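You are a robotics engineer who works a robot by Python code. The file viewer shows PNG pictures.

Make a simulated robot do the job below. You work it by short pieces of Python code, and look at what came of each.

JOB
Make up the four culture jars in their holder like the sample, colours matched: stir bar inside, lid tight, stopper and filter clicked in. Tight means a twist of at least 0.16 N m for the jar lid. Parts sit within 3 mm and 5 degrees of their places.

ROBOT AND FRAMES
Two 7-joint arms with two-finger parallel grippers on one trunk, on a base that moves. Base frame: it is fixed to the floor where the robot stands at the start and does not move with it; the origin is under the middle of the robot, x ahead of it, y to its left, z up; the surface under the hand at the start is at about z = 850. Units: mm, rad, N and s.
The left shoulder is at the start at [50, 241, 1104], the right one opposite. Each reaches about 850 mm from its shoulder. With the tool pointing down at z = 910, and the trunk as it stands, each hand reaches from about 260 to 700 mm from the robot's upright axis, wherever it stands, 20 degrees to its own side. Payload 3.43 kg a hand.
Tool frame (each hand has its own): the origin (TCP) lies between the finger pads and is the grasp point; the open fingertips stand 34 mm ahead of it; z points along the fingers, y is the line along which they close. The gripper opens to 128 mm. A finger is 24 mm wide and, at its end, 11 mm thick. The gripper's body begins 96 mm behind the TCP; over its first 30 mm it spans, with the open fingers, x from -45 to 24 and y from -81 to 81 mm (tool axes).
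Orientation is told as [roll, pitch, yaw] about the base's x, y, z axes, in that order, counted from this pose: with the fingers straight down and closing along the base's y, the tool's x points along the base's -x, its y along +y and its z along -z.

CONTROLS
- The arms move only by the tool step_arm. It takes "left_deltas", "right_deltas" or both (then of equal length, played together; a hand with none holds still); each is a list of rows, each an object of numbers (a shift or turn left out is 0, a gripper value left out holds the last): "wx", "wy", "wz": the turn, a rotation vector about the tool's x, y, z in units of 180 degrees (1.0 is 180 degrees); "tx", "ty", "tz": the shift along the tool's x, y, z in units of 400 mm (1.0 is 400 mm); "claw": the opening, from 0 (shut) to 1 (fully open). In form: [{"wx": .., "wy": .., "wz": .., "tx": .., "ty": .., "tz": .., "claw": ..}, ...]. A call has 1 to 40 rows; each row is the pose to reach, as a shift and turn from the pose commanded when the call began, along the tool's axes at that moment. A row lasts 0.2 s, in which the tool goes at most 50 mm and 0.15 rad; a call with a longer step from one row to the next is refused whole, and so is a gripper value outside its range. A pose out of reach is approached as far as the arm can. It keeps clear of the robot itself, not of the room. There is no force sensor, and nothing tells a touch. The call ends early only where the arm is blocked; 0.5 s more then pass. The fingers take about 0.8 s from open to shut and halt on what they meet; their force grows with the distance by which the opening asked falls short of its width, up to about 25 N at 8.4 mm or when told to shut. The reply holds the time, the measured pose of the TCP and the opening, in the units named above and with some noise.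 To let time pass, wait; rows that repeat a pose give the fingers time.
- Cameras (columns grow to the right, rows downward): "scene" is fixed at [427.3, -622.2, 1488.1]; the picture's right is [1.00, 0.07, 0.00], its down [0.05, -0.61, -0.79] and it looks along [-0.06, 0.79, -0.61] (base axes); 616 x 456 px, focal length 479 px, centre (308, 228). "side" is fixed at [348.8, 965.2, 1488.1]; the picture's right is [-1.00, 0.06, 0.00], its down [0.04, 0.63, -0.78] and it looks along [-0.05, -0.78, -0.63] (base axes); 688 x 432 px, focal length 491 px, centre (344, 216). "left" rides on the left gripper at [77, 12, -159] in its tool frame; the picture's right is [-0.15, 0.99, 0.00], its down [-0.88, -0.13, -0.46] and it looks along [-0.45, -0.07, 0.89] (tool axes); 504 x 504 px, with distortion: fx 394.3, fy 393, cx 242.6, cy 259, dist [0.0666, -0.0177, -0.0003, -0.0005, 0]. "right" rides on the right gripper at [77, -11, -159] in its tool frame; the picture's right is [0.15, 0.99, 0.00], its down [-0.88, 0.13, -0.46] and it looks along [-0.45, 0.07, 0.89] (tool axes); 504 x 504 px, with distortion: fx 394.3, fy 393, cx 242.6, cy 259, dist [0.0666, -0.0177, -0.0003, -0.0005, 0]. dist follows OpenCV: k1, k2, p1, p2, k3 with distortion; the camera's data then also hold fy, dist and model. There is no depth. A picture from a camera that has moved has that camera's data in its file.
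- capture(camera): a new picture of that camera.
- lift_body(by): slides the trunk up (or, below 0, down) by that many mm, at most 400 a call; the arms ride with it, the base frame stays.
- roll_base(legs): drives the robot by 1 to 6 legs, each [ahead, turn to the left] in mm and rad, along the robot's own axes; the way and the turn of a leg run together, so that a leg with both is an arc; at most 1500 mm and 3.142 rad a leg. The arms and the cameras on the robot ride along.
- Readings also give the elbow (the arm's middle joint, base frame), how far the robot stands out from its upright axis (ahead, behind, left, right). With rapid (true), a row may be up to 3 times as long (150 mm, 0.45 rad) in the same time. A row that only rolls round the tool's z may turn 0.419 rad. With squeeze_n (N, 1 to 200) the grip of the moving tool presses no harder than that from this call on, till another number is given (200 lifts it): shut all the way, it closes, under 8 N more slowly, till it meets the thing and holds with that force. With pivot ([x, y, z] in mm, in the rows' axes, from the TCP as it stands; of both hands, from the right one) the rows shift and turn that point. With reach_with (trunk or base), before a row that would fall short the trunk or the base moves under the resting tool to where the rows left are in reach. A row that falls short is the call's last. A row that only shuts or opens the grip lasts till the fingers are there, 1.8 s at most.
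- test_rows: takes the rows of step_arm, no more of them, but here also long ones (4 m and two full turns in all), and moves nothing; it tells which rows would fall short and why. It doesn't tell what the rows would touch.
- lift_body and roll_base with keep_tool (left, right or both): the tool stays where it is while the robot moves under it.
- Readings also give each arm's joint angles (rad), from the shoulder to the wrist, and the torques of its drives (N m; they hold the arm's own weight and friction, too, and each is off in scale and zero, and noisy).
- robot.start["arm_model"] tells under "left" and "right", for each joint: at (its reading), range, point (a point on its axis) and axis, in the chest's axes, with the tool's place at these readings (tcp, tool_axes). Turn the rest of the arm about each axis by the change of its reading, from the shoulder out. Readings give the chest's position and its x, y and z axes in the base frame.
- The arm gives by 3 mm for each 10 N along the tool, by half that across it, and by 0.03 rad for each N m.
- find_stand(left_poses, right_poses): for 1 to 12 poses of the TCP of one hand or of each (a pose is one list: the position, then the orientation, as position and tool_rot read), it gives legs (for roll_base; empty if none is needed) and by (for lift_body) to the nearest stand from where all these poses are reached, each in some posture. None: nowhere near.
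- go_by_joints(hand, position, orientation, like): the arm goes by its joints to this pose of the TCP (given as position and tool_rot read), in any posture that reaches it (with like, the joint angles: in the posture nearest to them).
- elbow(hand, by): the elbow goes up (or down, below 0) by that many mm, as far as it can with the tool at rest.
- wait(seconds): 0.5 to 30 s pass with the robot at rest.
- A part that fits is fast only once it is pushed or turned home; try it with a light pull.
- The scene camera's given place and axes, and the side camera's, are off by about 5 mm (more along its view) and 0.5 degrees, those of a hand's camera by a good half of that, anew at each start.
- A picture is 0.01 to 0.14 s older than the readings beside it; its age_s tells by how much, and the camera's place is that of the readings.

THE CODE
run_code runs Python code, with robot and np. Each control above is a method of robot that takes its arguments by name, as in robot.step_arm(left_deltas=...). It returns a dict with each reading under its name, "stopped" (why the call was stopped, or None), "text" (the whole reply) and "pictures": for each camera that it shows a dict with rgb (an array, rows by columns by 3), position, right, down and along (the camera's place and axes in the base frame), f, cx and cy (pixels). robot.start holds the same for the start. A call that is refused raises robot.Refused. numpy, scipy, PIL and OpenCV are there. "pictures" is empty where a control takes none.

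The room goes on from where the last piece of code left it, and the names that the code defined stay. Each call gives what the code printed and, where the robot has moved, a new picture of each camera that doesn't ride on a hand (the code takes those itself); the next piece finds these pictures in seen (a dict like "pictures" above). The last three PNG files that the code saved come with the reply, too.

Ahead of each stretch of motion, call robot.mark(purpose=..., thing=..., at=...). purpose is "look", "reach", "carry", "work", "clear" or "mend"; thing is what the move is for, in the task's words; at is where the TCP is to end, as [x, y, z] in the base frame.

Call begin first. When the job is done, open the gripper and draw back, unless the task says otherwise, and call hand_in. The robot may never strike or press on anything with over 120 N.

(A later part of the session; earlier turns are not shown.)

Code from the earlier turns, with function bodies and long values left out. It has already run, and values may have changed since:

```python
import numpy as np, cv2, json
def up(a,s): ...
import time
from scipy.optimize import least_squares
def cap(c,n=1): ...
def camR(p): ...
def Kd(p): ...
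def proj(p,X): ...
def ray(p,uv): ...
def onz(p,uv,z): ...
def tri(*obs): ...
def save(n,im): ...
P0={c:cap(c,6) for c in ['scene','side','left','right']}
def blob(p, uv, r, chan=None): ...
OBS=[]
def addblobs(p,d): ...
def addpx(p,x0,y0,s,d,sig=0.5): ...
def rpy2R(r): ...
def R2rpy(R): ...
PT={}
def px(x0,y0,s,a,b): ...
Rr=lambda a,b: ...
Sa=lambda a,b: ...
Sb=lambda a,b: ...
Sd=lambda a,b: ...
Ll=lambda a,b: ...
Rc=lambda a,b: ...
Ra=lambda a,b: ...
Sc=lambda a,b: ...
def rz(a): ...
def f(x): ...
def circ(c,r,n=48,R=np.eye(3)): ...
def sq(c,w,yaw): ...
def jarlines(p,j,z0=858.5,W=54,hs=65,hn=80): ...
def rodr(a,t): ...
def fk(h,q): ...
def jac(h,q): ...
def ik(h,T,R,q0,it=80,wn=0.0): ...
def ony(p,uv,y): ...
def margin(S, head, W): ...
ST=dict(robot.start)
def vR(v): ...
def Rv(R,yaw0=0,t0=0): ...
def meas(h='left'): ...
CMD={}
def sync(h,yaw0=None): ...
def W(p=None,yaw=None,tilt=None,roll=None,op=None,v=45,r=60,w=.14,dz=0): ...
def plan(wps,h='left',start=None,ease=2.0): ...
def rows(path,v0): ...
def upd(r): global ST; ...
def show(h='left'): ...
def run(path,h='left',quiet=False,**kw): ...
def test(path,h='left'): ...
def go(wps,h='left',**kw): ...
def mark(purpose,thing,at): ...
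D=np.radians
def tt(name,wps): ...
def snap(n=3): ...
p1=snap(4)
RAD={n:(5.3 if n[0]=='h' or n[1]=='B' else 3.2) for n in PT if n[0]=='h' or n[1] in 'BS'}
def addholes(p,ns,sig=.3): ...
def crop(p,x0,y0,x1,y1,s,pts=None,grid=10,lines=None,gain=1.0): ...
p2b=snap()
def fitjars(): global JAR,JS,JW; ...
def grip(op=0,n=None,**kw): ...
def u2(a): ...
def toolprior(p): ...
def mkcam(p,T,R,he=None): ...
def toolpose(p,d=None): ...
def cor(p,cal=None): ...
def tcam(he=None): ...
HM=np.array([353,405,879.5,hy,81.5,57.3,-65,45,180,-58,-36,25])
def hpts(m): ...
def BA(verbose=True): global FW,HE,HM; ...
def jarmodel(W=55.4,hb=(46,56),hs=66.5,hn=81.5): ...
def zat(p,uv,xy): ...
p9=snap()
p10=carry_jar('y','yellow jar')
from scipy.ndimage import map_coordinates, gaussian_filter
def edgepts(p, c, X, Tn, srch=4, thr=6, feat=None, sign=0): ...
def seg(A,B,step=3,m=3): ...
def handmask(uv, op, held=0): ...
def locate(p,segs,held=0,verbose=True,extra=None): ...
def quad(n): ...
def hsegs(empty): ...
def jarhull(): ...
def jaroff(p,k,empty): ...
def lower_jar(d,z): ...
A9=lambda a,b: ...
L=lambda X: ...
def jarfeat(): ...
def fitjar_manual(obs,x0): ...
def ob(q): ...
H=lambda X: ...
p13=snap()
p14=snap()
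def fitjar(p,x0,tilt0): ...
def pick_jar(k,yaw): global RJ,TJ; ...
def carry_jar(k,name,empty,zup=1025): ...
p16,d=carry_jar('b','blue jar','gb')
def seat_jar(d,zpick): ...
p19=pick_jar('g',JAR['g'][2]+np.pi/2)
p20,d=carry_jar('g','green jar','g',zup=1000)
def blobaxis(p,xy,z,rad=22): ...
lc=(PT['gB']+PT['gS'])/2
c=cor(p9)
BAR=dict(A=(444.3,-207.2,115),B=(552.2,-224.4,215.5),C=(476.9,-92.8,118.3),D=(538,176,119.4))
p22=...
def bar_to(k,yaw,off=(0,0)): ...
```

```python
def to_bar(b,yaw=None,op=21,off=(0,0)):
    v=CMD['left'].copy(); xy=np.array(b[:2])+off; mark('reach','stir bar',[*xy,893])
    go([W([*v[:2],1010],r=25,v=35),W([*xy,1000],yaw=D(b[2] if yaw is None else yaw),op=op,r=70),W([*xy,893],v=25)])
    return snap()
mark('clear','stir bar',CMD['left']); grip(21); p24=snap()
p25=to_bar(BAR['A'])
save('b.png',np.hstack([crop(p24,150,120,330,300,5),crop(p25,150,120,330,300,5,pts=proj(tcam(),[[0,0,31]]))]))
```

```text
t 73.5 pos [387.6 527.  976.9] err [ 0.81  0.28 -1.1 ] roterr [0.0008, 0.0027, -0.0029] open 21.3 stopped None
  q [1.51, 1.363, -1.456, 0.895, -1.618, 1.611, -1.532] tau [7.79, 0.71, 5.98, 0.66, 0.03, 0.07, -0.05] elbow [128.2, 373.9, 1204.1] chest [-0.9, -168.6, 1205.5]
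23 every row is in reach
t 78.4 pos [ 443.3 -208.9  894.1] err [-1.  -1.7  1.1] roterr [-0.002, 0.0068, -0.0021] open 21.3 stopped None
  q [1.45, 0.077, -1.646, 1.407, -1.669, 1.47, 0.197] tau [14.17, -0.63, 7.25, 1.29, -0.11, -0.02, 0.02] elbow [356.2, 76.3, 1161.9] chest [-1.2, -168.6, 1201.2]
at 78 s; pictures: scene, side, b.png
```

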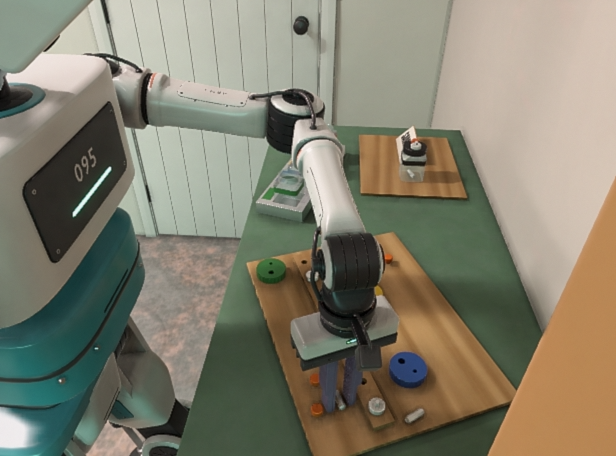

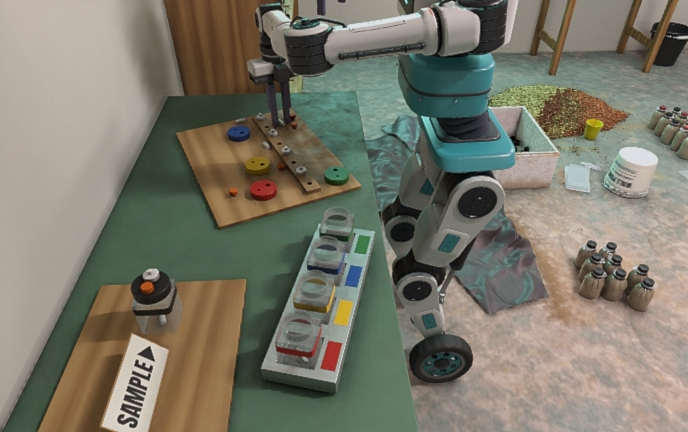

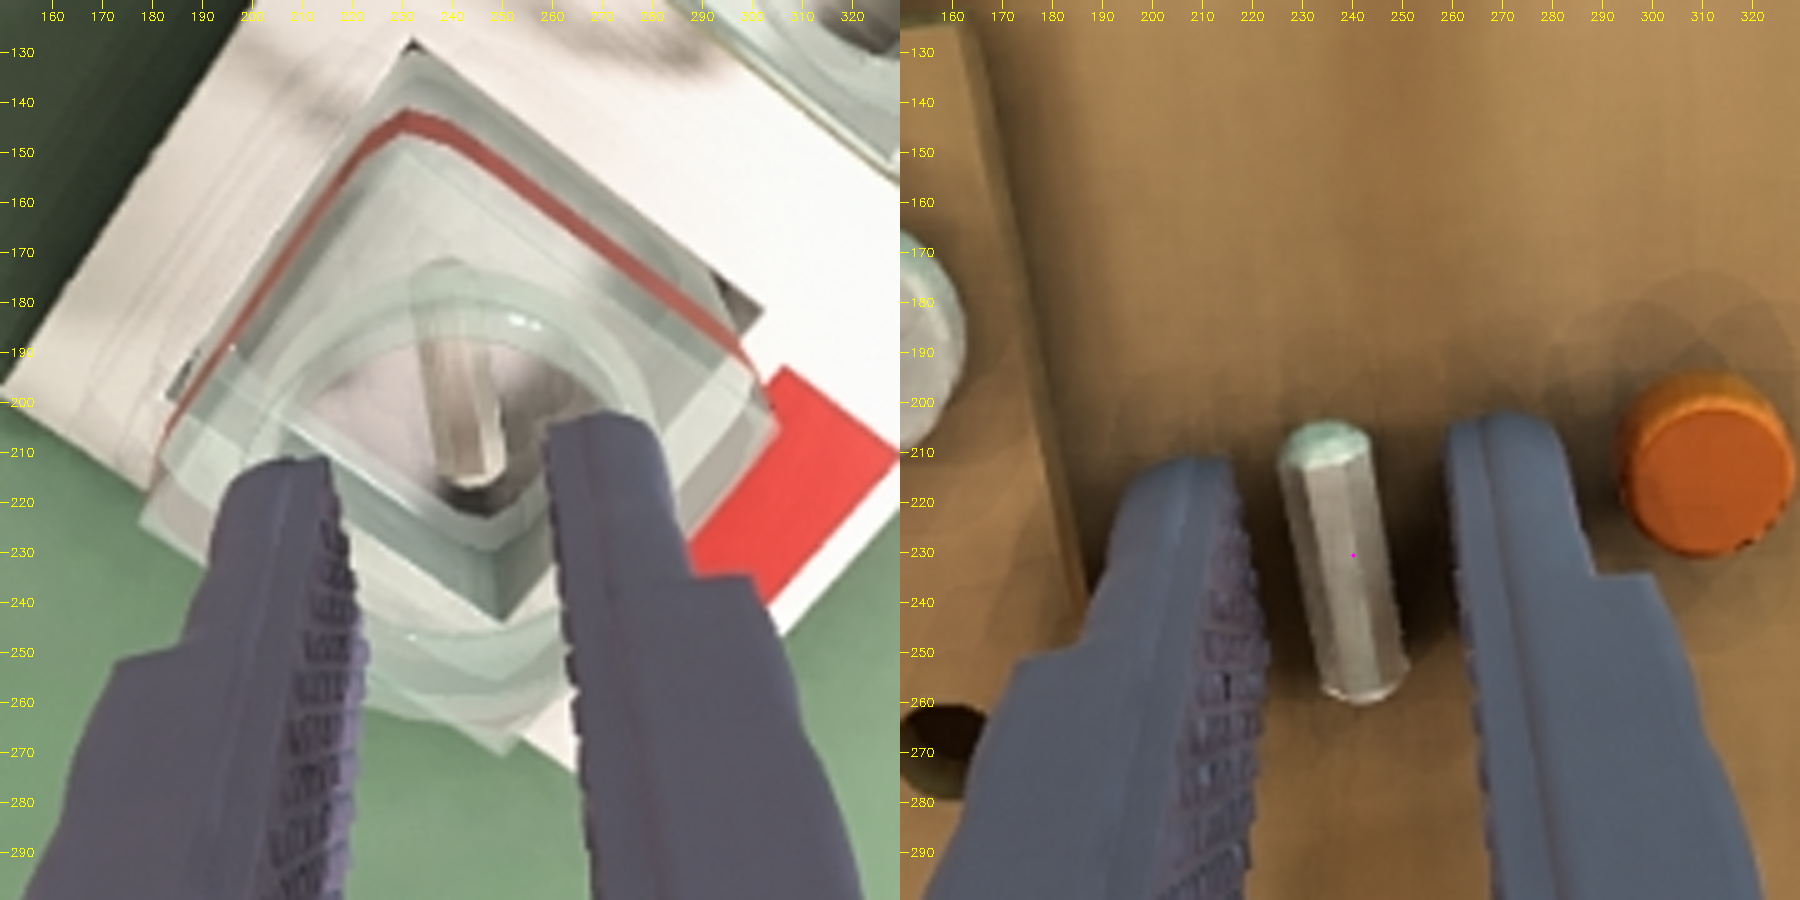

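```python
grip(0,10)
p26=bar_to('y',164)
assert 6<ST['left_opening']<11
mark('clear','stir bar',CMD['left']); grip(21); p27=snap()
offC=3.5*u2(D(28.3))
p28=to_bar(BAR['C'],yaw=208.3,op=42,off=offC)
save('b.png',np.hstack([crop(p27,150,120,330,300,5),crop(p28,150,120,330,300,5,pts=proj(tcam(),[[0,0,31]]))]))
```

```text
t 79.6 pos [ 444.6 -207.9  893.8] err [ 0.3 -0.7  0.8] roterr [0.0017, -0.0036, -0.0031] open 8.9 stopped None
  q [1.452, 0.077, -1.648, 1.414, -1.677, 1.466, 0.204] tau [13.99, -0.43, 7.53, 0.75, -0.04, 0.0, -0.08] elbow [356.2, 76.3, 1161.9] chest [-1.2, -168.6, 1201.2]
21 every row is in reach
t 84.2 pos [363.6 448.5 977.7] err [-0.8  0.9 -0.3] roterr [0.0023, 0.0045, 0.0007] open 8.9 stopped None
  q [1.443, 1.552, -1.41, 1.403, -1.581, 1.609, -0.433] tau [6.62, 1.62, 7.64, 0.65, -0.06, 0.14, -0.03] elbow [71.0, 382.3, 1203.0] chest [-0.4, -168.9, 1204.0]
t 84.8 pos [363.6 448.3 977.8] err [-0.8  0.7 -0.2] roterr [0.0023, 0.0045, 0.0007] open 20.7 stopped None
  q [1.443, 1.552, -1.41, 1.403, -1.581, 1.609, -0.433] tau [6.02, 1.5, 7.23, 0.33, -0.03, 0.04, -0.04] elbow [71.0, 382.3, 1203.0] chest [-0.5, -168.9, 1204.0]
19 every row is in reach
t 89.3 pos [479.7 -90.4 892.8] err [-0.28  0.74 -0.2 ] roterr [-0.0018, 0.0013, -0.0033] open 41.5 stopped None
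  q [1.346, 0.387, -1.508, 1.527, -1.775, 1.538, 1.623] tau [13.79, 0.17, 7.0, 1.88, -0.15, -0.02, -0.04] elbow [337.2, 176.1, 1143.4] chest [-1.2, -167.4, 1207.8]
at 89 s; pictures: scene, side, a.png, b.png
```

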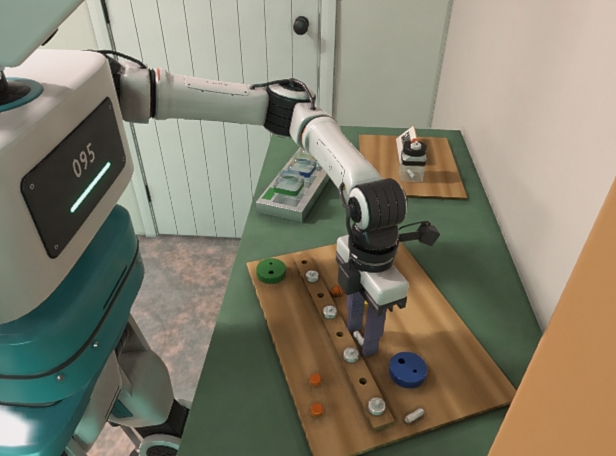

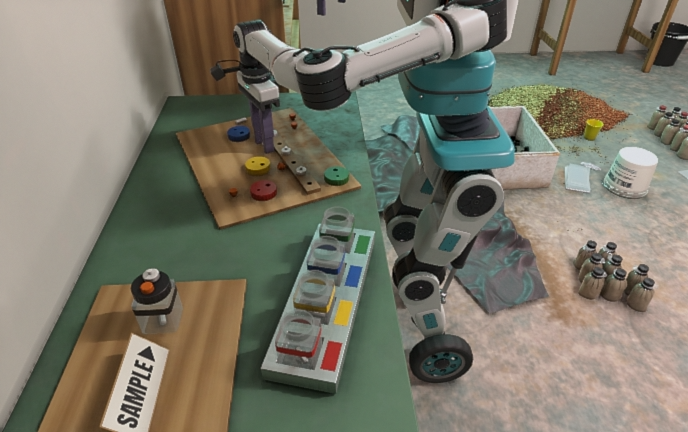

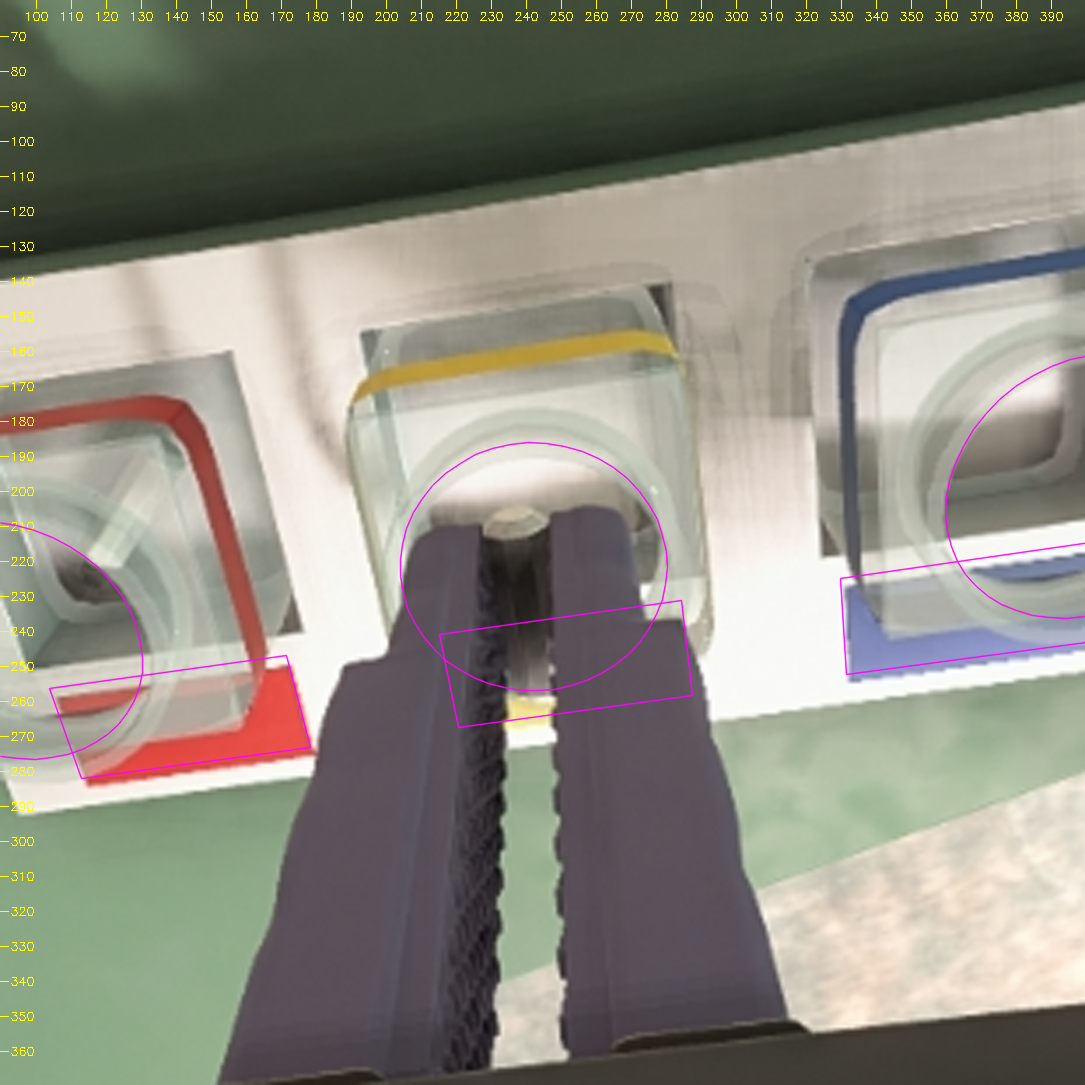

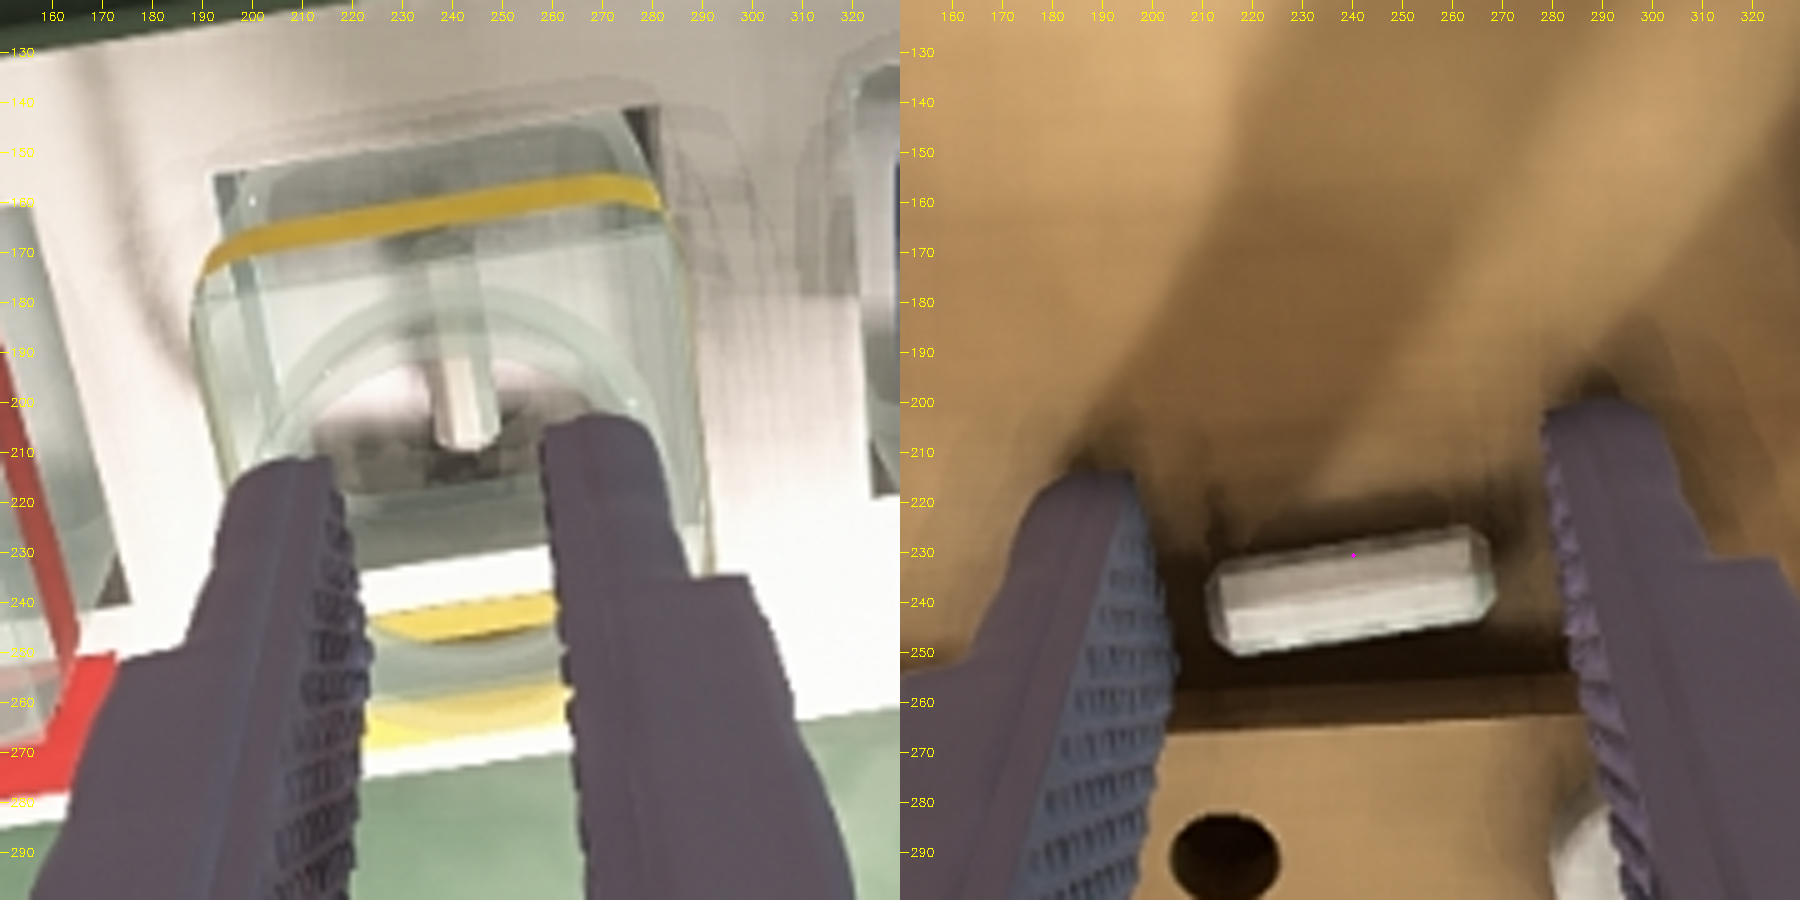

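```python
grip(0,10)
assert 24<ST['left_opening']<31
p29=bar_to('b',208.3,off=-offC)
assert 24<ST['left_opening']<31
mark('clear','stir bar',CMD['left']); grip(38); p30=snap()
p31=to_bar(BAR['B'],op=22)
save('b.png',np.hstack([crop(p30,150,120,330,300,5),crop(p31,150,120,330,300,5,pts=proj(tcam(),[[0,0,31]]))]))
```

```text
t 90.8 pos [479.7 -90.4 892.7] err [-0.28  0.74 -0.3 ] roterr [-0.0018, 0.0013, -0.0033] open 29.4 stopped None
  q [1.346, 0.387, -1.508, 1.527, -1.775, 1.538, 1.623] tau [14.57, -0.28, 7.31, 1.84, -0.06, 0.0, -0.03] elbow [337.2, 176.1, 1143.4] chest [-1.2, -167.4, 1207.8]
17 every row is in reach
t 94.5 pos [345.9 369.7 977. ] err [ 0.82 -0.44 -1.  ] roterr [-0.001, 0.004, -0.0033] open 29.5 stopped None
  q [1.353, 1.642, -1.342, 1.751, -1.552, 1.581, 0.597] tau [5.37, 2.37, 7.65, 0.31, -0.07, -0.07, -0.03] elbow [46.4, 383.5, 1211.1] chest [-0.7, -168.7, 1205.0]
t 95.3 pos [345.9 369.6 977.1] err [ 0.82 -0.54 -0.9 ] roterr [-0.0028, 0.0031, -0.0033] open 38.4 stopped None
  q [1.353, 1.642, -1.342, 1.752, -1.552, 1.58, 0.597] tau [5.35, 2.51, 7.43, 0.54, -0.04, 0.03, -0.04] elbow [46.4, 383.5, 1211.1] chest [-0.8, -168.7, 1205.0]
21 every row is in reach
t 100.3 pos [ 552.5 -224.2  892.9] err [ 0.3  0.2 -0.1] roterr [0.003, 0.0009, 0.004] open 22.5 stopped None
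  q [1.407, -0.208, -1.525, 0.663, -1.731, 1.496, 1.491] tau [16.13, -0.75, 4.91, 1.62, -0.07, 0.02, 0.0] elbow [343.1, -8.7, 1157.6] chest [-0.5, -167.7, 1205.1]
at 100 s; pictures: scene, side, a.png, b.png
```

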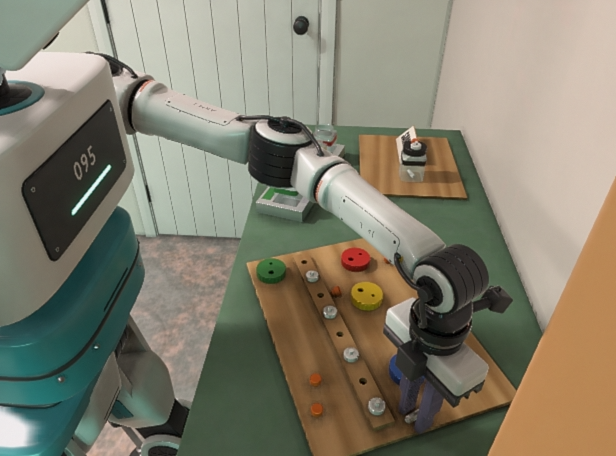

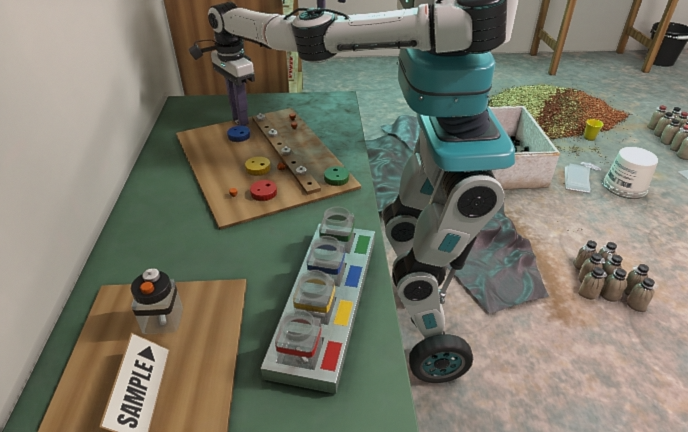

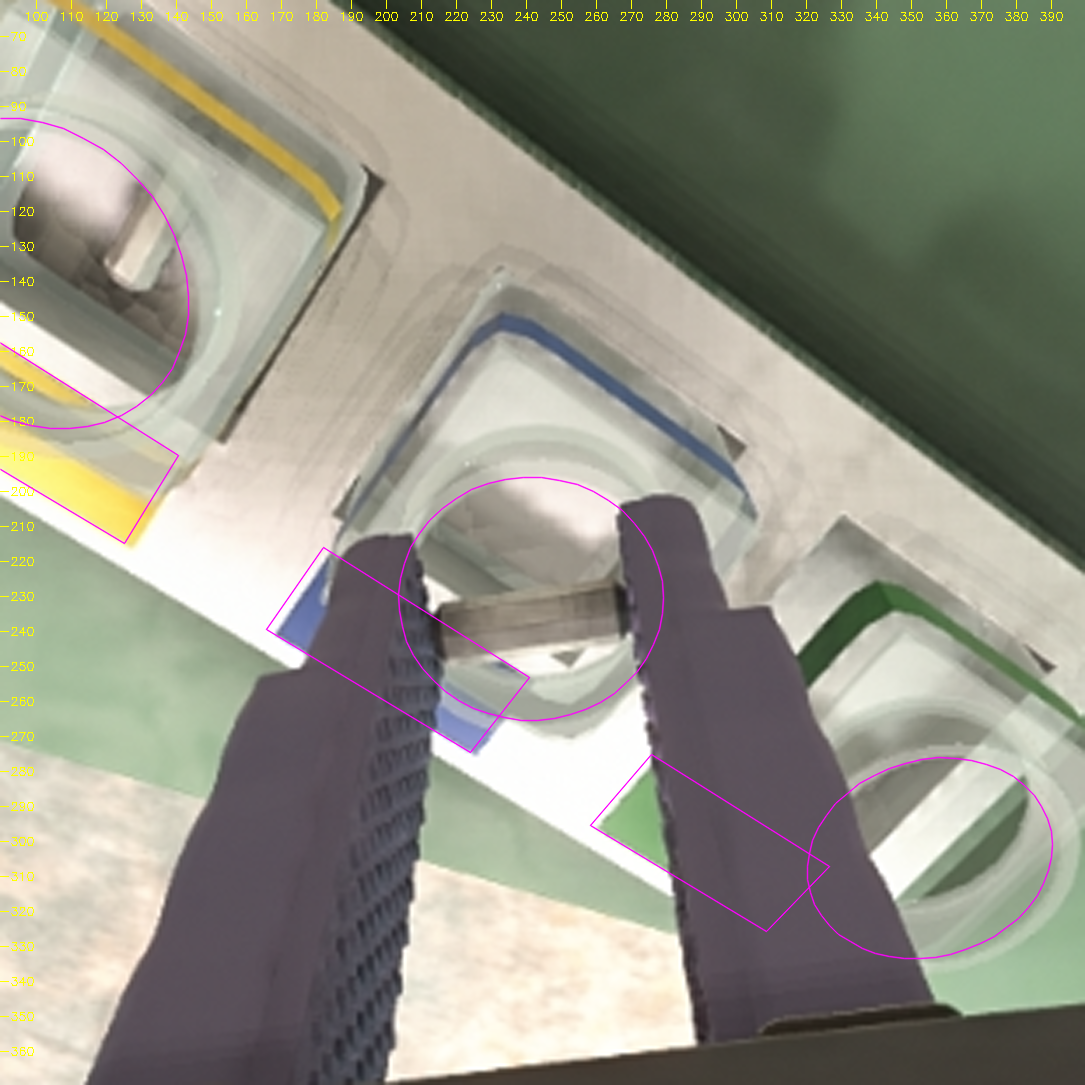

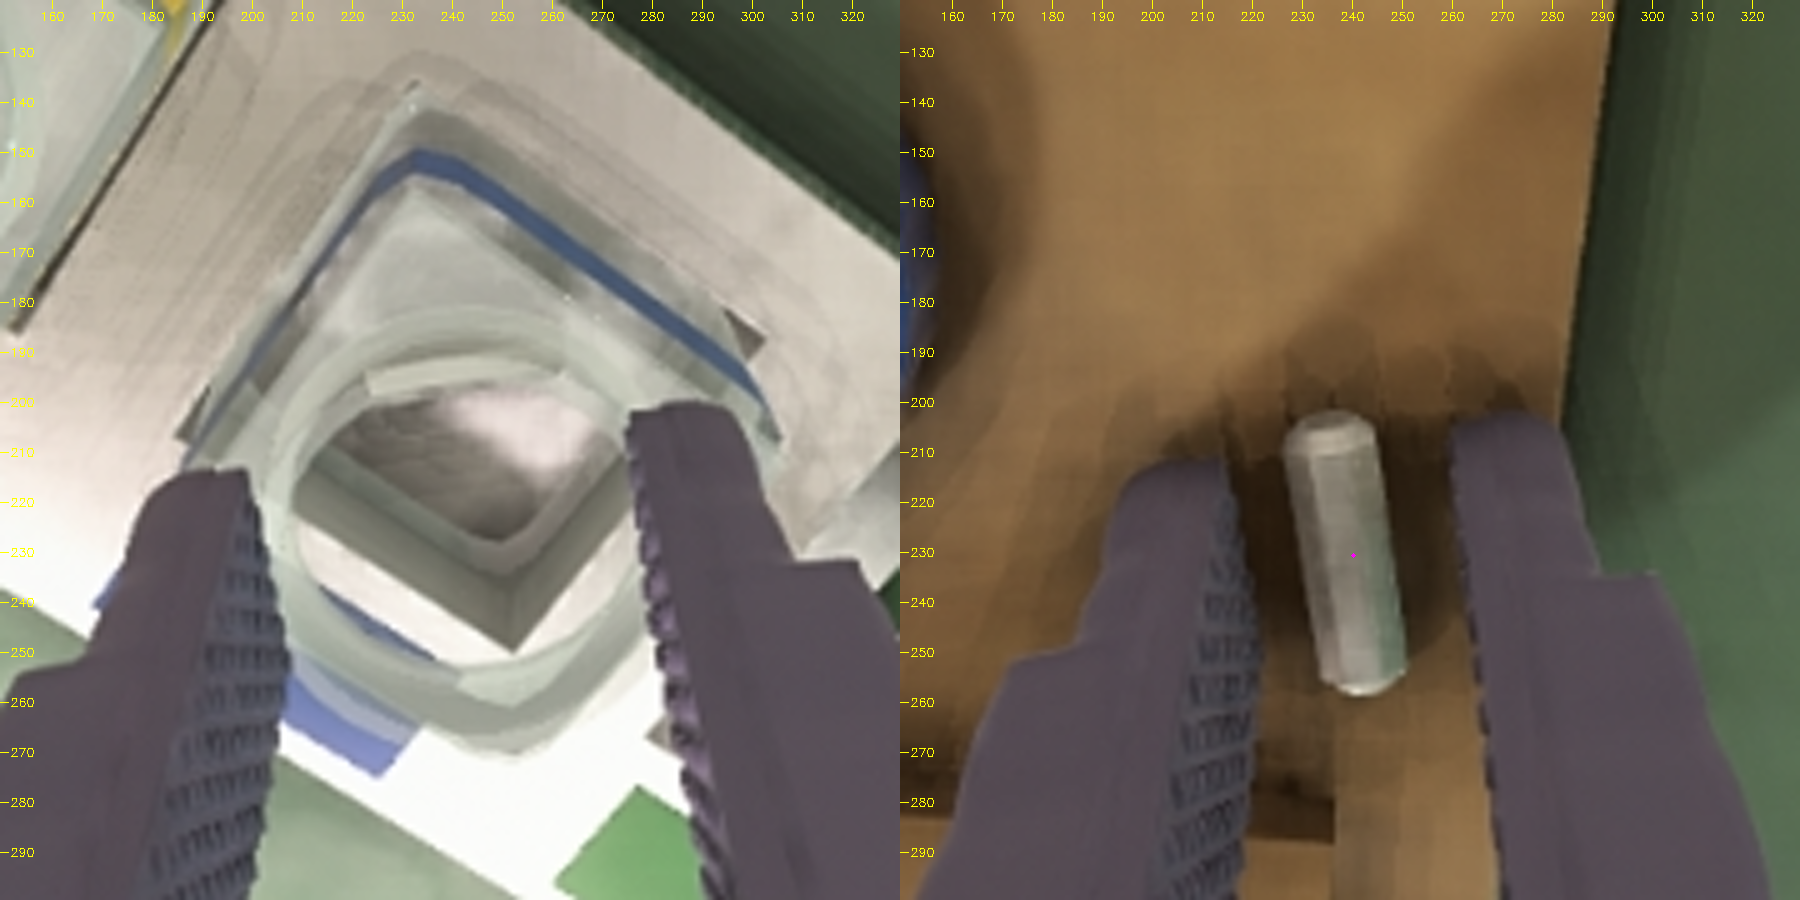

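```python
grip(0,10)
assert 6<ST['left_opening']<11
p32=bar_to('g',254)
assert 6<ST['left_opening']<11
mark('clear','stir bar',CMD['left']); grip(24); p33=snap()
def jarsegs(): return sum([quad('L'+k) for k in 'gbyr'],[])+[('H1','H2'),('H0','H3'),('H0','H1'),('H2','H3')]
ims=[]
for p in (p24,p27,p30,p33):
    m=locate(p,jarsegs()); c=cor(p)
    ims.append(crop(p,0,0,504,340,1.8,grid=0,pts=m,lines=[proj(c,circ([*PT['P'+q][:2],940],20.3)) for q in 'gbyr']))
save('b.png',np.vstack([np.hstack(ims[:2]),np.hstack(ims[2:])]))
save('c.png',crop(p33,150,120,330,300,6,lines=[proj(c,circ([*PT['Pg'][:2],940],20.3))]))
```

```text
t 101.8 pos [ 552.4 -224.3  893.1] err [0.2 0.1 0.1] roterr [-0.0023, 0.0033, 0.003] open 8.9 stopped None
  q [1.407, -0.201, -1.524, 0.674, -1.731, 1.492, 1.494] tau [16.33, -1.8, 4.62, 1.03, -0.14, 0.07, -0.11] elbow [346.4, -8.5, 1156.4] chest [-0.5, -167.9, 1205.1]
19 every row is in reach
t 105.8 pos [319.4 291.2 979.4] err [-0.21  1.84  1.4 ] roterr [-0.0018, -0.0026, -0.0009] open 8.9 stopped None
  q [1.335, 1.684, -1.318, 2.065, -1.538, 1.573, 1.67] tau [4.38, 2.86, 6.4, 0.31, -0.12, -0.1, -0.1] elbow [31.1, 384.8, 1210.0] chest [-0.5, -167.7, 1205.1]
t 106.6 pos [319.3 291.3 979.4] err [-0.31  1.94  1.4 ] roterr [-0.0018, -0.0026, -0.0009] open 23.7 stopped None
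  q [1.335, 1.684, -1.318, 2.065, -1.538, 1.571, 1.67] tau [4.88, 2.23, 6.89, 0.34, -0.03, 0.06, -0.08] elbow [31.1, 384.8, 1210.0] chest [-0.5, -167.7, 1205.1]
locate n 174 med res px 0.11732439941468892 d [ 0.4   0.06  0.74  0.45 -0.43  0.18]
locate n 281 med res px 0.11249732927347977 d [ 2.44 -0.17  0.52 -0.34  0.26 -1.02]
locate n 231 med res px 0.08348931083942245 d [ 0.96  1.77  1.18  0.86 -0.63  0.08]
locate n 172 med res px 0.13053028285778606 d [ 0.76  0.53 -0.05 -0.5   0.4  -1.12]
at 107 s; pictures: scene, side, a.png, b.png, c.png
```

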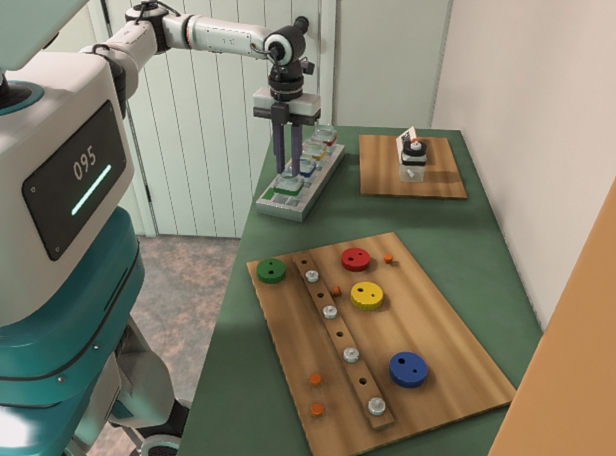

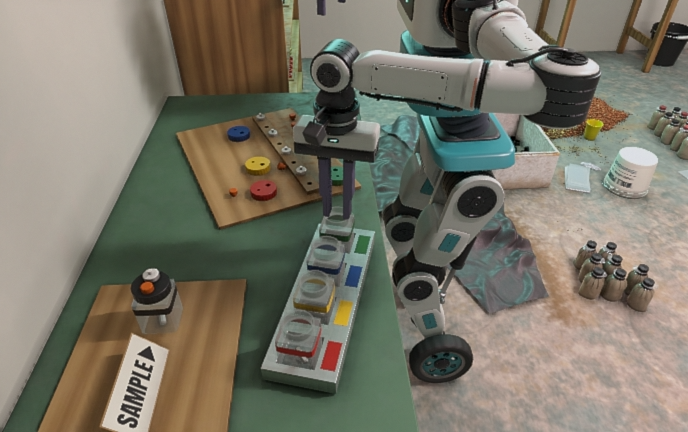

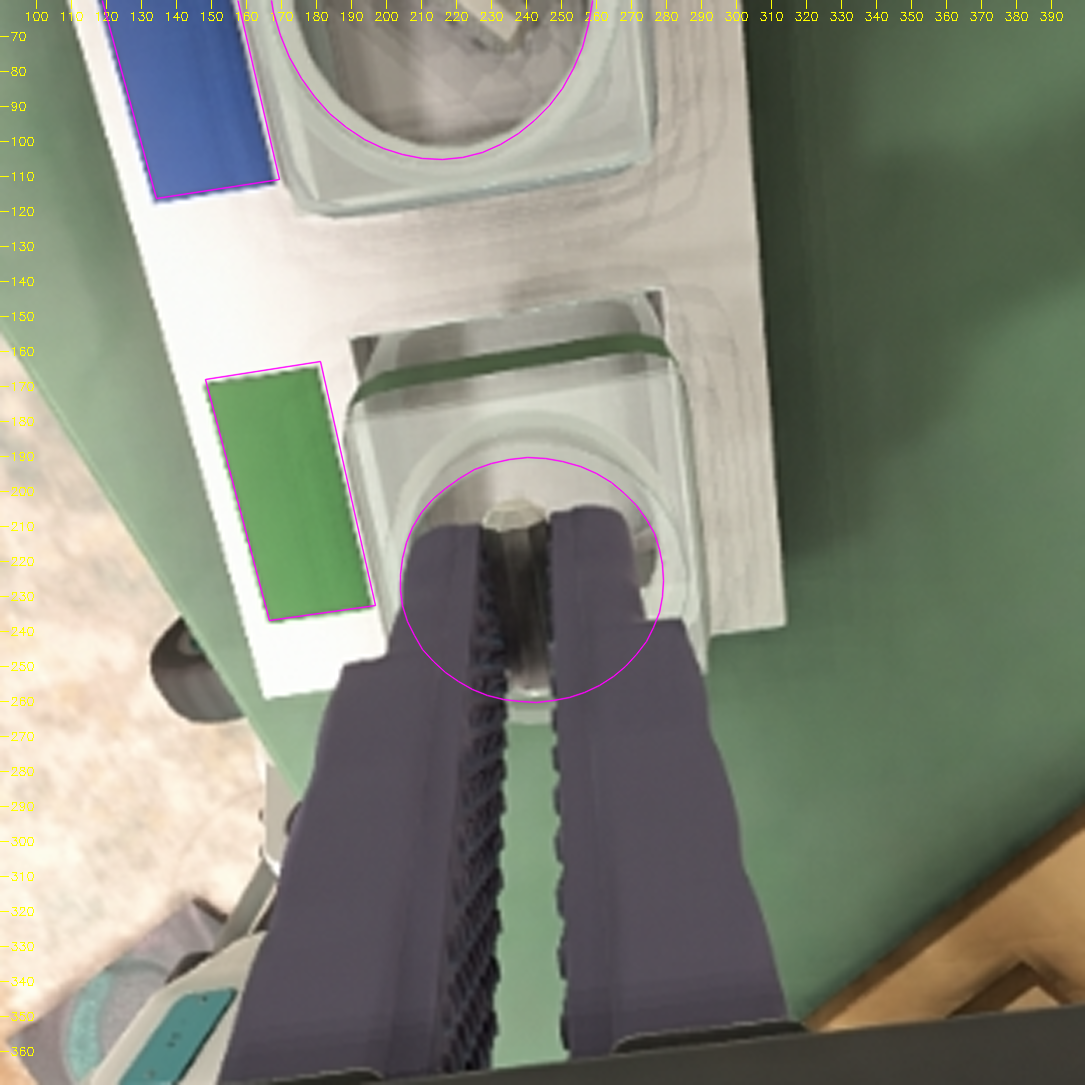

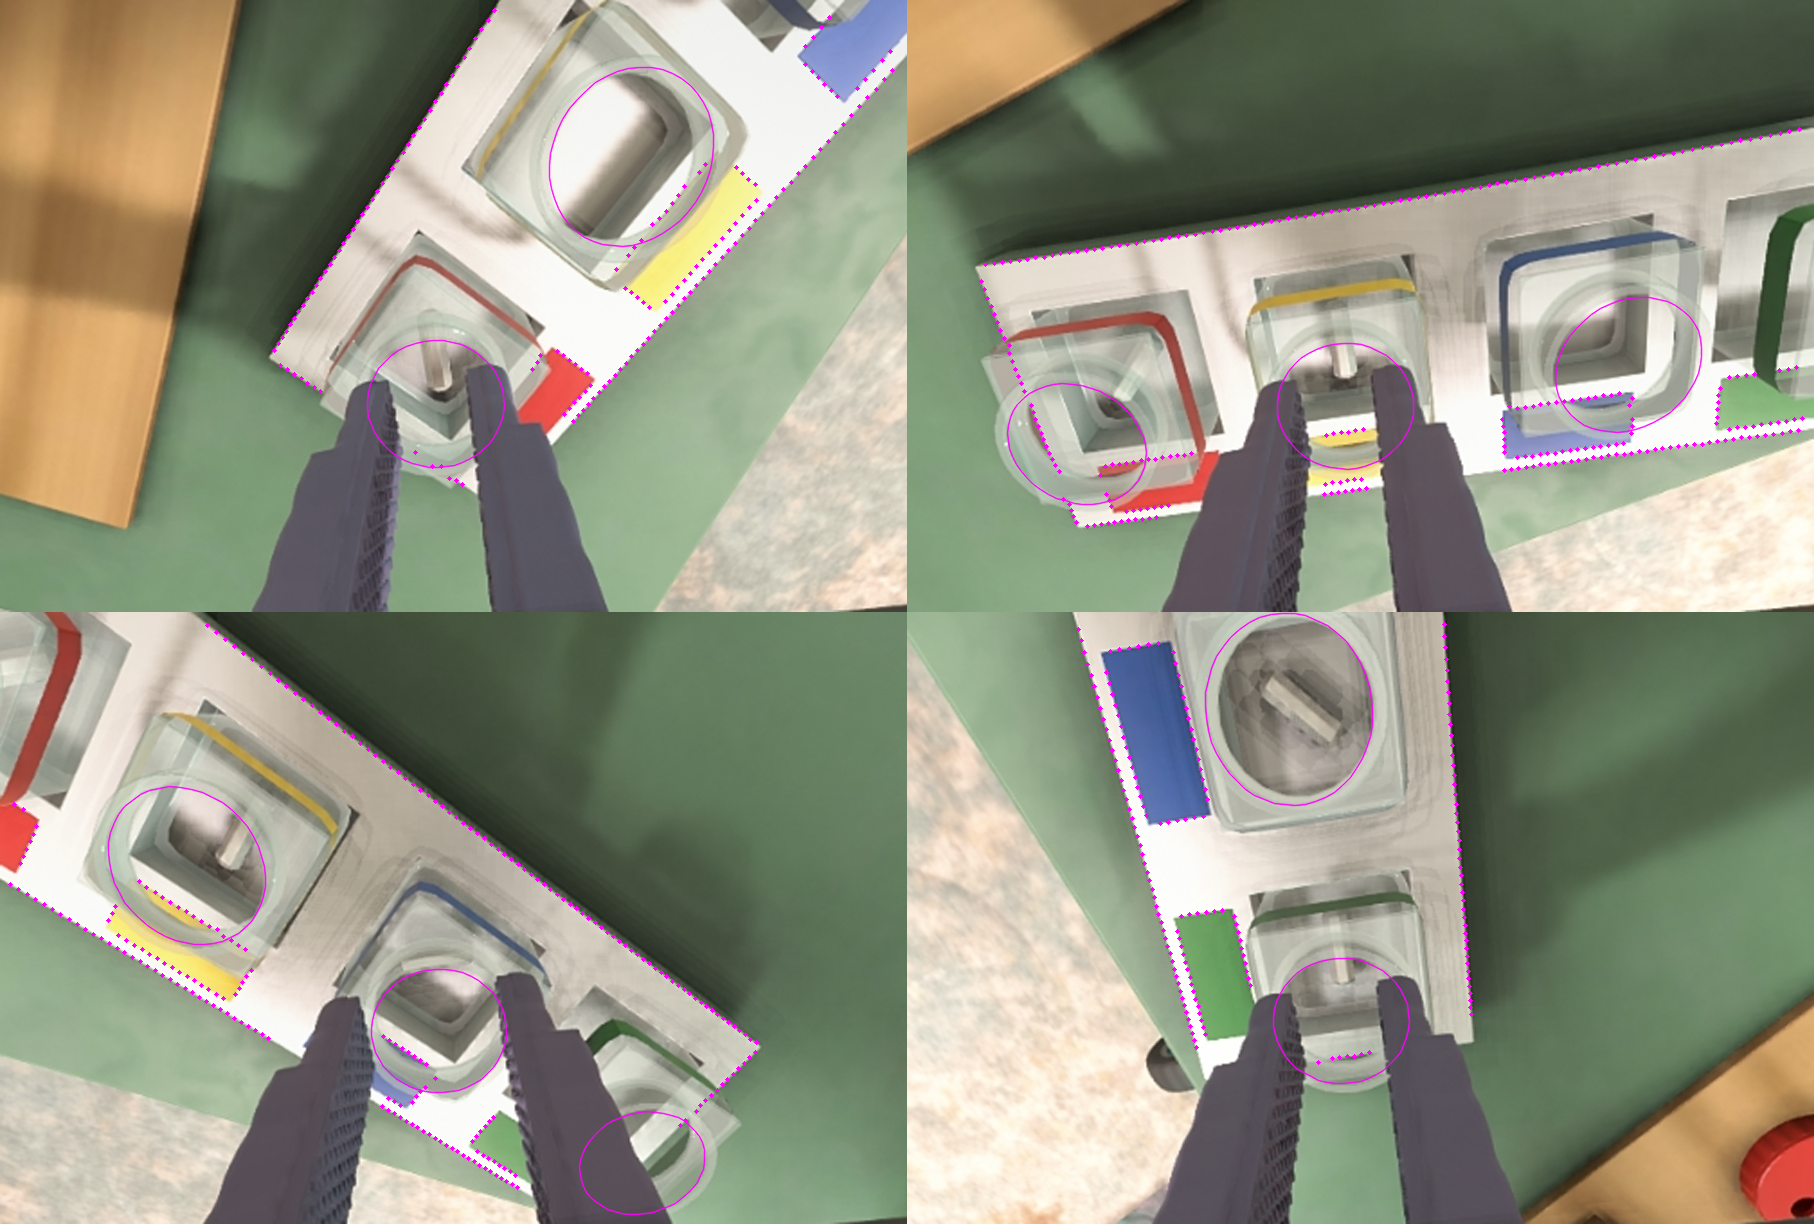

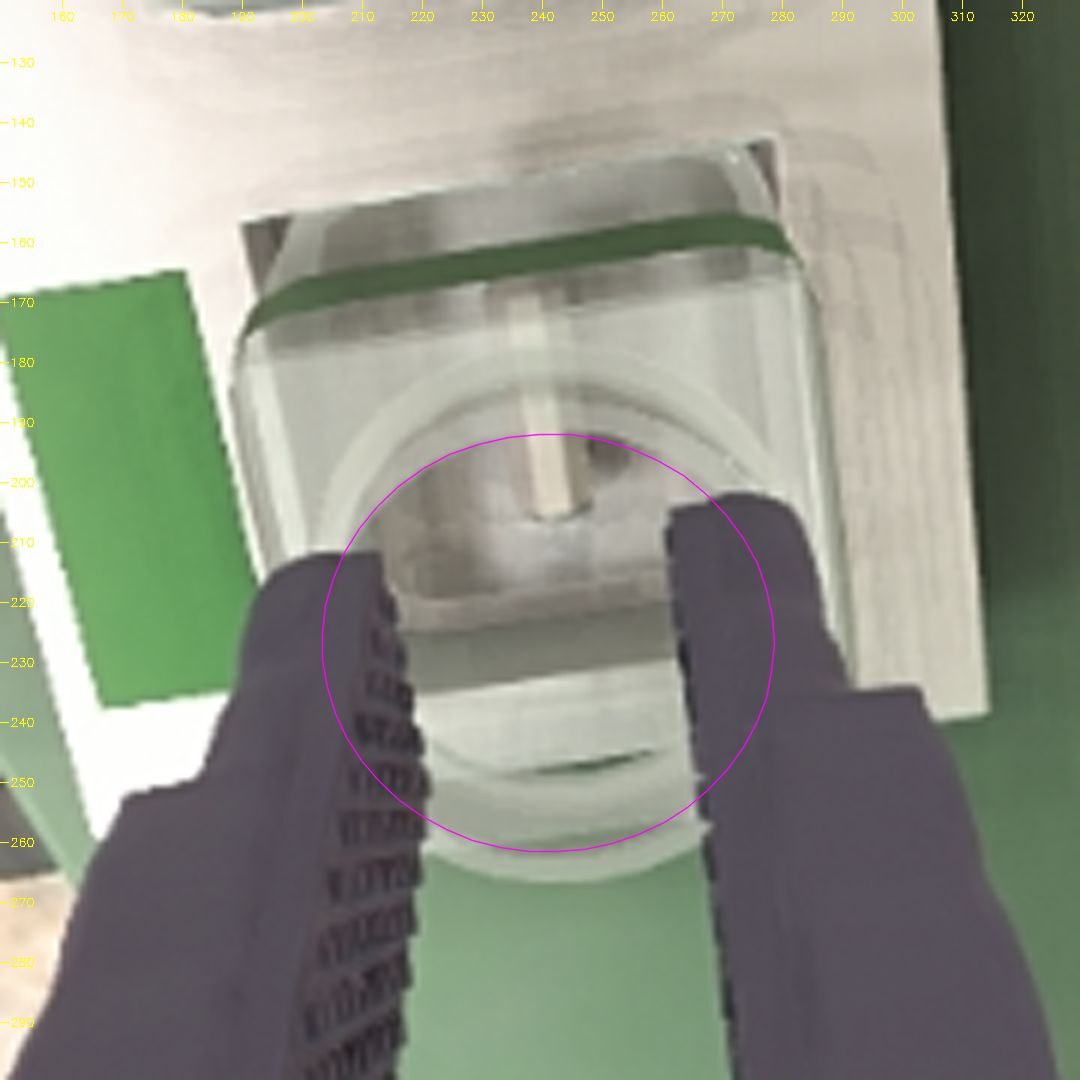

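```python
def pseudo(p,held=0,sig=.5):
    c=cor(p); ns=[n for n in hpts(HM) if n[0] in 'LH']; X=np.array([PT[n] for n in ns]); uv=proj(c,X)
    ok=((X-c['position'])@c['along']>50)&(uv>5).all(1)&(uv[:,0]<499)&(uv[:,1]<330)
    for n,u,o in zip(ns,uv,ok):
        if o: OBS.append((p,n,u,sig))
for p in (p10,p13,p24,p27,p30,p33): pseudo(p)
def visholes(p,ns,held=0):
    c=cor(p); out=[]
    for n in ns:
        if (PT[n]-c['position'])@c['along']<50: continue
        e=proj(c,circ(PT[n],RAD[n]+2.5,12))
        if e.min()>2 and e.max()<500 and not handmask(e,p['open'],held).any(): out.append(n)
    return out
for p in (p22,p25,p28,p31,p33,p19):
    ns=visholes(p,list(RAD),jarhull() if p is p19 else 0); addholes(p,ns,.5)
t=time.time(); BA(True); print(time.time()-t)
LID={k:(PT[k+'B']+PT[k+'S'])/2 for k in 'gbyr'}; print(LID)
```

```text
rB [3.6 2. ]; rS [4.  2.1]; 
bB [2.8 1.3]; 
bB [-2.6  3. ]; bS [-3.4  4.2]; h2 [-0.3  1.6]; yB [-0.1  2.3]; yS [-0.3  3.2]; 
bB [-0.6  2.1]; bS [-1.4  2.7]; h4 [-1.   0.8]; 

h4 [-0.3  1. ]; 
rms 0.42759821986394464 HE [ 0.95 -1.91 -0.93] [0.14 0.08 0.11] FW 11.581246185418085 HM [352.64 407.62 877.66  -0.28  82.04  57.85 -62.91  47.01 165.09 -57.92 -35.88  25.02] -15.775461446308077
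sd HE [0.32 0.32 0.32] [0.08 0.07 0.05] HM [0.2  0.2  0.49 0.   0.13 0.13 0.19 0.18 0.28 0.14 0.12 0.05]
scene [ 1.21 -1.69 12.74] [ 0.45  0.16 -0.17]
side [ 0.69  3.13 -2.63] [-0.16 -0.07  0.04]
right [-1.63  3.58  2.72] [ 0.06 -0.17 -0.34]
right 13 [-0.01  0.01] [0.04 0.07] 
scene 28 [-0.   -0.01] [0.21 0.16] 
side 41 [-0.01  0.02] [0.17 0.15] 
left 3 [0.04 0.05] [0.03 0.09] [ 0.09  0.2  -0.05  0.73 -0.31 -0.01]
left 9 [-0.01 -0.01] [0.07 0.05] [-0.17 -0.23 -0.02 -0.72  0.72  0.23]
scene 5 [-0.07  0.03] [0.29 0.26] 
left 1 [-0.   -0.12] [0. 0.] [-0.62  0.18 -0.09  0.3   0.74 -0.29]
left 10 [ 0.02 -0.02] [0.26 0.2 ] [-0.45 -0.38 -0.31 -0.06  0.15 -0.07]
left 1 [-0.12  0.03] [0. 0.] [ 0.41  0.15  0.03  0.12 -0.21 -0.42]
left 2 [ 0.04 -0.04] [0.01 0.07] [-0.66  0.08  0.08  0.09  0.43  0.06]
left 7 [0.03 0.02] [0.09 0.22] [-0.5   0.31  0.09  0.35  0.43  0.28]
left 8 [0.01 0.  ] [0.22 0.12] [-0.08  0.17 -0.15  0.17  0.05 -0.12]
left 9 [-0.04  0.02] [0.06 0.18] [ 0.43 -0.32  0.35  0.22 -0.27  0.1 ]
left 8 [-0.02 -0.01] [0.02 0.07] [ 0.08 -0.33  0.07 -0.12 -0.03  0.12]
left 12 [0.03 0.01] [0.05 0.03] [-0.43 -0.01  0.11  0.13  0.42  0.31]
left 16 [ 0.   -0.04] [0.04 0.05] [ 1.09 -0.35 -0.06 -0.54 -0.72 -0.57]
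left 15 [-0.04  0.01] [0.07 0.02] [-0.12  1.18  0.47  1.07  0.25  0.08]
left 10 [-0.   -0.01] [0.08 0.08] [ 0.05 -0.14 -0.33 -0.31 -0.15 -0.44]
left 2 [-0.18 -0.08] [0.19 0.06] [ 0.87  0.07 -0.32  0.23 -0.34  0.42]
left 1 [-0.22 -0.04] [0. 0.] [ 0.39 -0.03  0.12  0.08 -0.21 -0.31]
left 5 [ 0.03 -0.01] [0.07 0.2 ] [ 0.44 -0.18  0.25  0.05 -0.1   0.45]
left 3 [0.02 0.01] [0.15 0.15] [ 0.1  -0.03  0.08  0.04  0.09  0.06]
left 1 [0.3  0.03] [0. 0.] [-0.49  0.17 -0.16  0.2   0.45 -0.07]
[[0.6, 0.0], [0.4, 0.3], [-0.6, 1.0], [-0.5, 0.2], [0.5, -0.0], [0.5, 0.4], [-0.7, -0.0]]
9.045281171798706
{'g': array([309.76,  56.15, 872.86]), 'b': array([ 547.77, -148.1 ,  872.87]), 'y': array([488.48,   4.51, 872.84]), 'r': array([469.05, 101.59, 872.89])}
at 107 s; pictures: none, as the robot has not moved
```

```python
def fithole(p,c,X0,r,Rp=np.eye(3),held=0,fixr=False,mask=True,frac=.78,keep=None):
    # rim of a dark hole in the plane through X0 (axes Rp); returns centre, radius, pixels
    g=p['rgb'].astype(float).max(2); X=np.array(X0,float); a=np.linspace(0,2*np.pi,48,endpoint=False); dirs=np.c_[np.cos(a),np.sin(a),0*a]@Rp.T
    for it,(lo,hi) in enumerate([(-r*.9,4),(-2.2,2.0),(-1.5,1.5)]):
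        s=np.arange(r+hi,max(r+lo,.05),-.05); Q=[]
        for d in dirs:
            uv=proj(c,X+s[:,None]*d)
            if uv.min()<1 or uv.max()>min(g.shape)-2 and p['name']=='left': continue
            if keep is not None and not keep(uv[0]): continue
            pr=map_coordinates(g,[uv[:,1],uv[:,0]],order=1); top=np.median(pr[:10]); low=pr.min()
            if low>.6*top: continue
            k=np.nonzero(pr<low+frac*(top-low))[0][0]
            if k>2: Q.append(X+s[k]*d)
        Q=np.array(Q); q=((Q-X)@Rp)[:,:2]
        f=lambda x:np.hypot(*(q-x[:2]).T)-(r if fixr else x[2])
        o=least_squares(f,[0,0,r],loss='cauchy',f_scale=.15); X=X+Rp@[o.x[0],o.x[1],0]; r=r if fixr or it==0 else o.x[2]
    return X,r,proj(c,Q),np.median(abs(o.fun))
def to_lid(k,yaw,name,op=70,zup=1005):
    v=CMD['left'].copy(); xy=LID[k][:2]; mark('reach',name,[*xy,893.5])
    go([W([*v[:2],zup],r=15,v=35),W([*xy,zup-5],yaw=D(yaw),op=op,r=70),W([*xy,893.5],v=25)])
    return snap()
def lid_in_hand(p,B,S,draw=True):
    tc=tcam(); hb=fithole(p,tc,B,5.3); hs=fithole(p,tc,S,3.2)
    print('holes',hb[0],hb[1],hs[0],hs[1],'gap',np.linalg.norm(hb[0]-hs[0]),'centre',(hb[0]+hs[0])/2,'angle',np.degrees(np.arctan2(*(hb[0]-hs[0])[[1,0]])))
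    if draw: save('a.png',crop(p,160,160,320,320,6,pts=np.vstack([hb[2],hs[2]]),lines=[proj(tc,circ((hb[0]+hs[0])/2,27.8))]))
    return hb[0],hs[0]
p34=to_lid('g',262,'green lid')
grip(0,10); p35=snap(); T,R=toolpose(p35); print(T)
LB,LS=lid_in_hand(p35,R.T@(PT['gB']-T),R.T@(PT['gS']-T))
```

```text
12 every row is in reach
t 109.7 pos [310.6  56.7 893.5] err [0.84 0.55 0.  ] roterr [-0.0057, 0.0028, -0.0036] open 70.2 stopped None
  q [1.227, 1.08, -1.499, 2.347, -1.845, 1.513, 2.691] tau [8.66, 1.98, 6.06, 1.78, 0.06, 0.12, -0.07] elbow [201.3, 339.0, 1151.8] chest [-0.5, -167.7, 1205.5]
t 110.9 pos [310.8  56.8 893.6] err [1.04 0.65 0.1 ] roterr [-0.0057, 0.0028, -0.0036] open 56.4 stopped None
  q [1.227, 1.08, -1.499, 2.347, -1.845, 1.513, 2.69] tau [8.06, 1.65, 5.86, 2.3, -0.05, 0.09, 0.0] elbow [201.3, 339.0, 1151.8] chest [-0.5, -167.7, 1205.5]
[310.29  56.2  893.57]
holes [-12.86   3.7   20.79] 5.933490663425247 [11.06 -3.58 20.62] 3.650651386081962 gap 25.005764412849103 centre [-0.9   0.06 20.7 ] angle 163.07276126507554
at 111 s; pictures: scene, side, a.png
```

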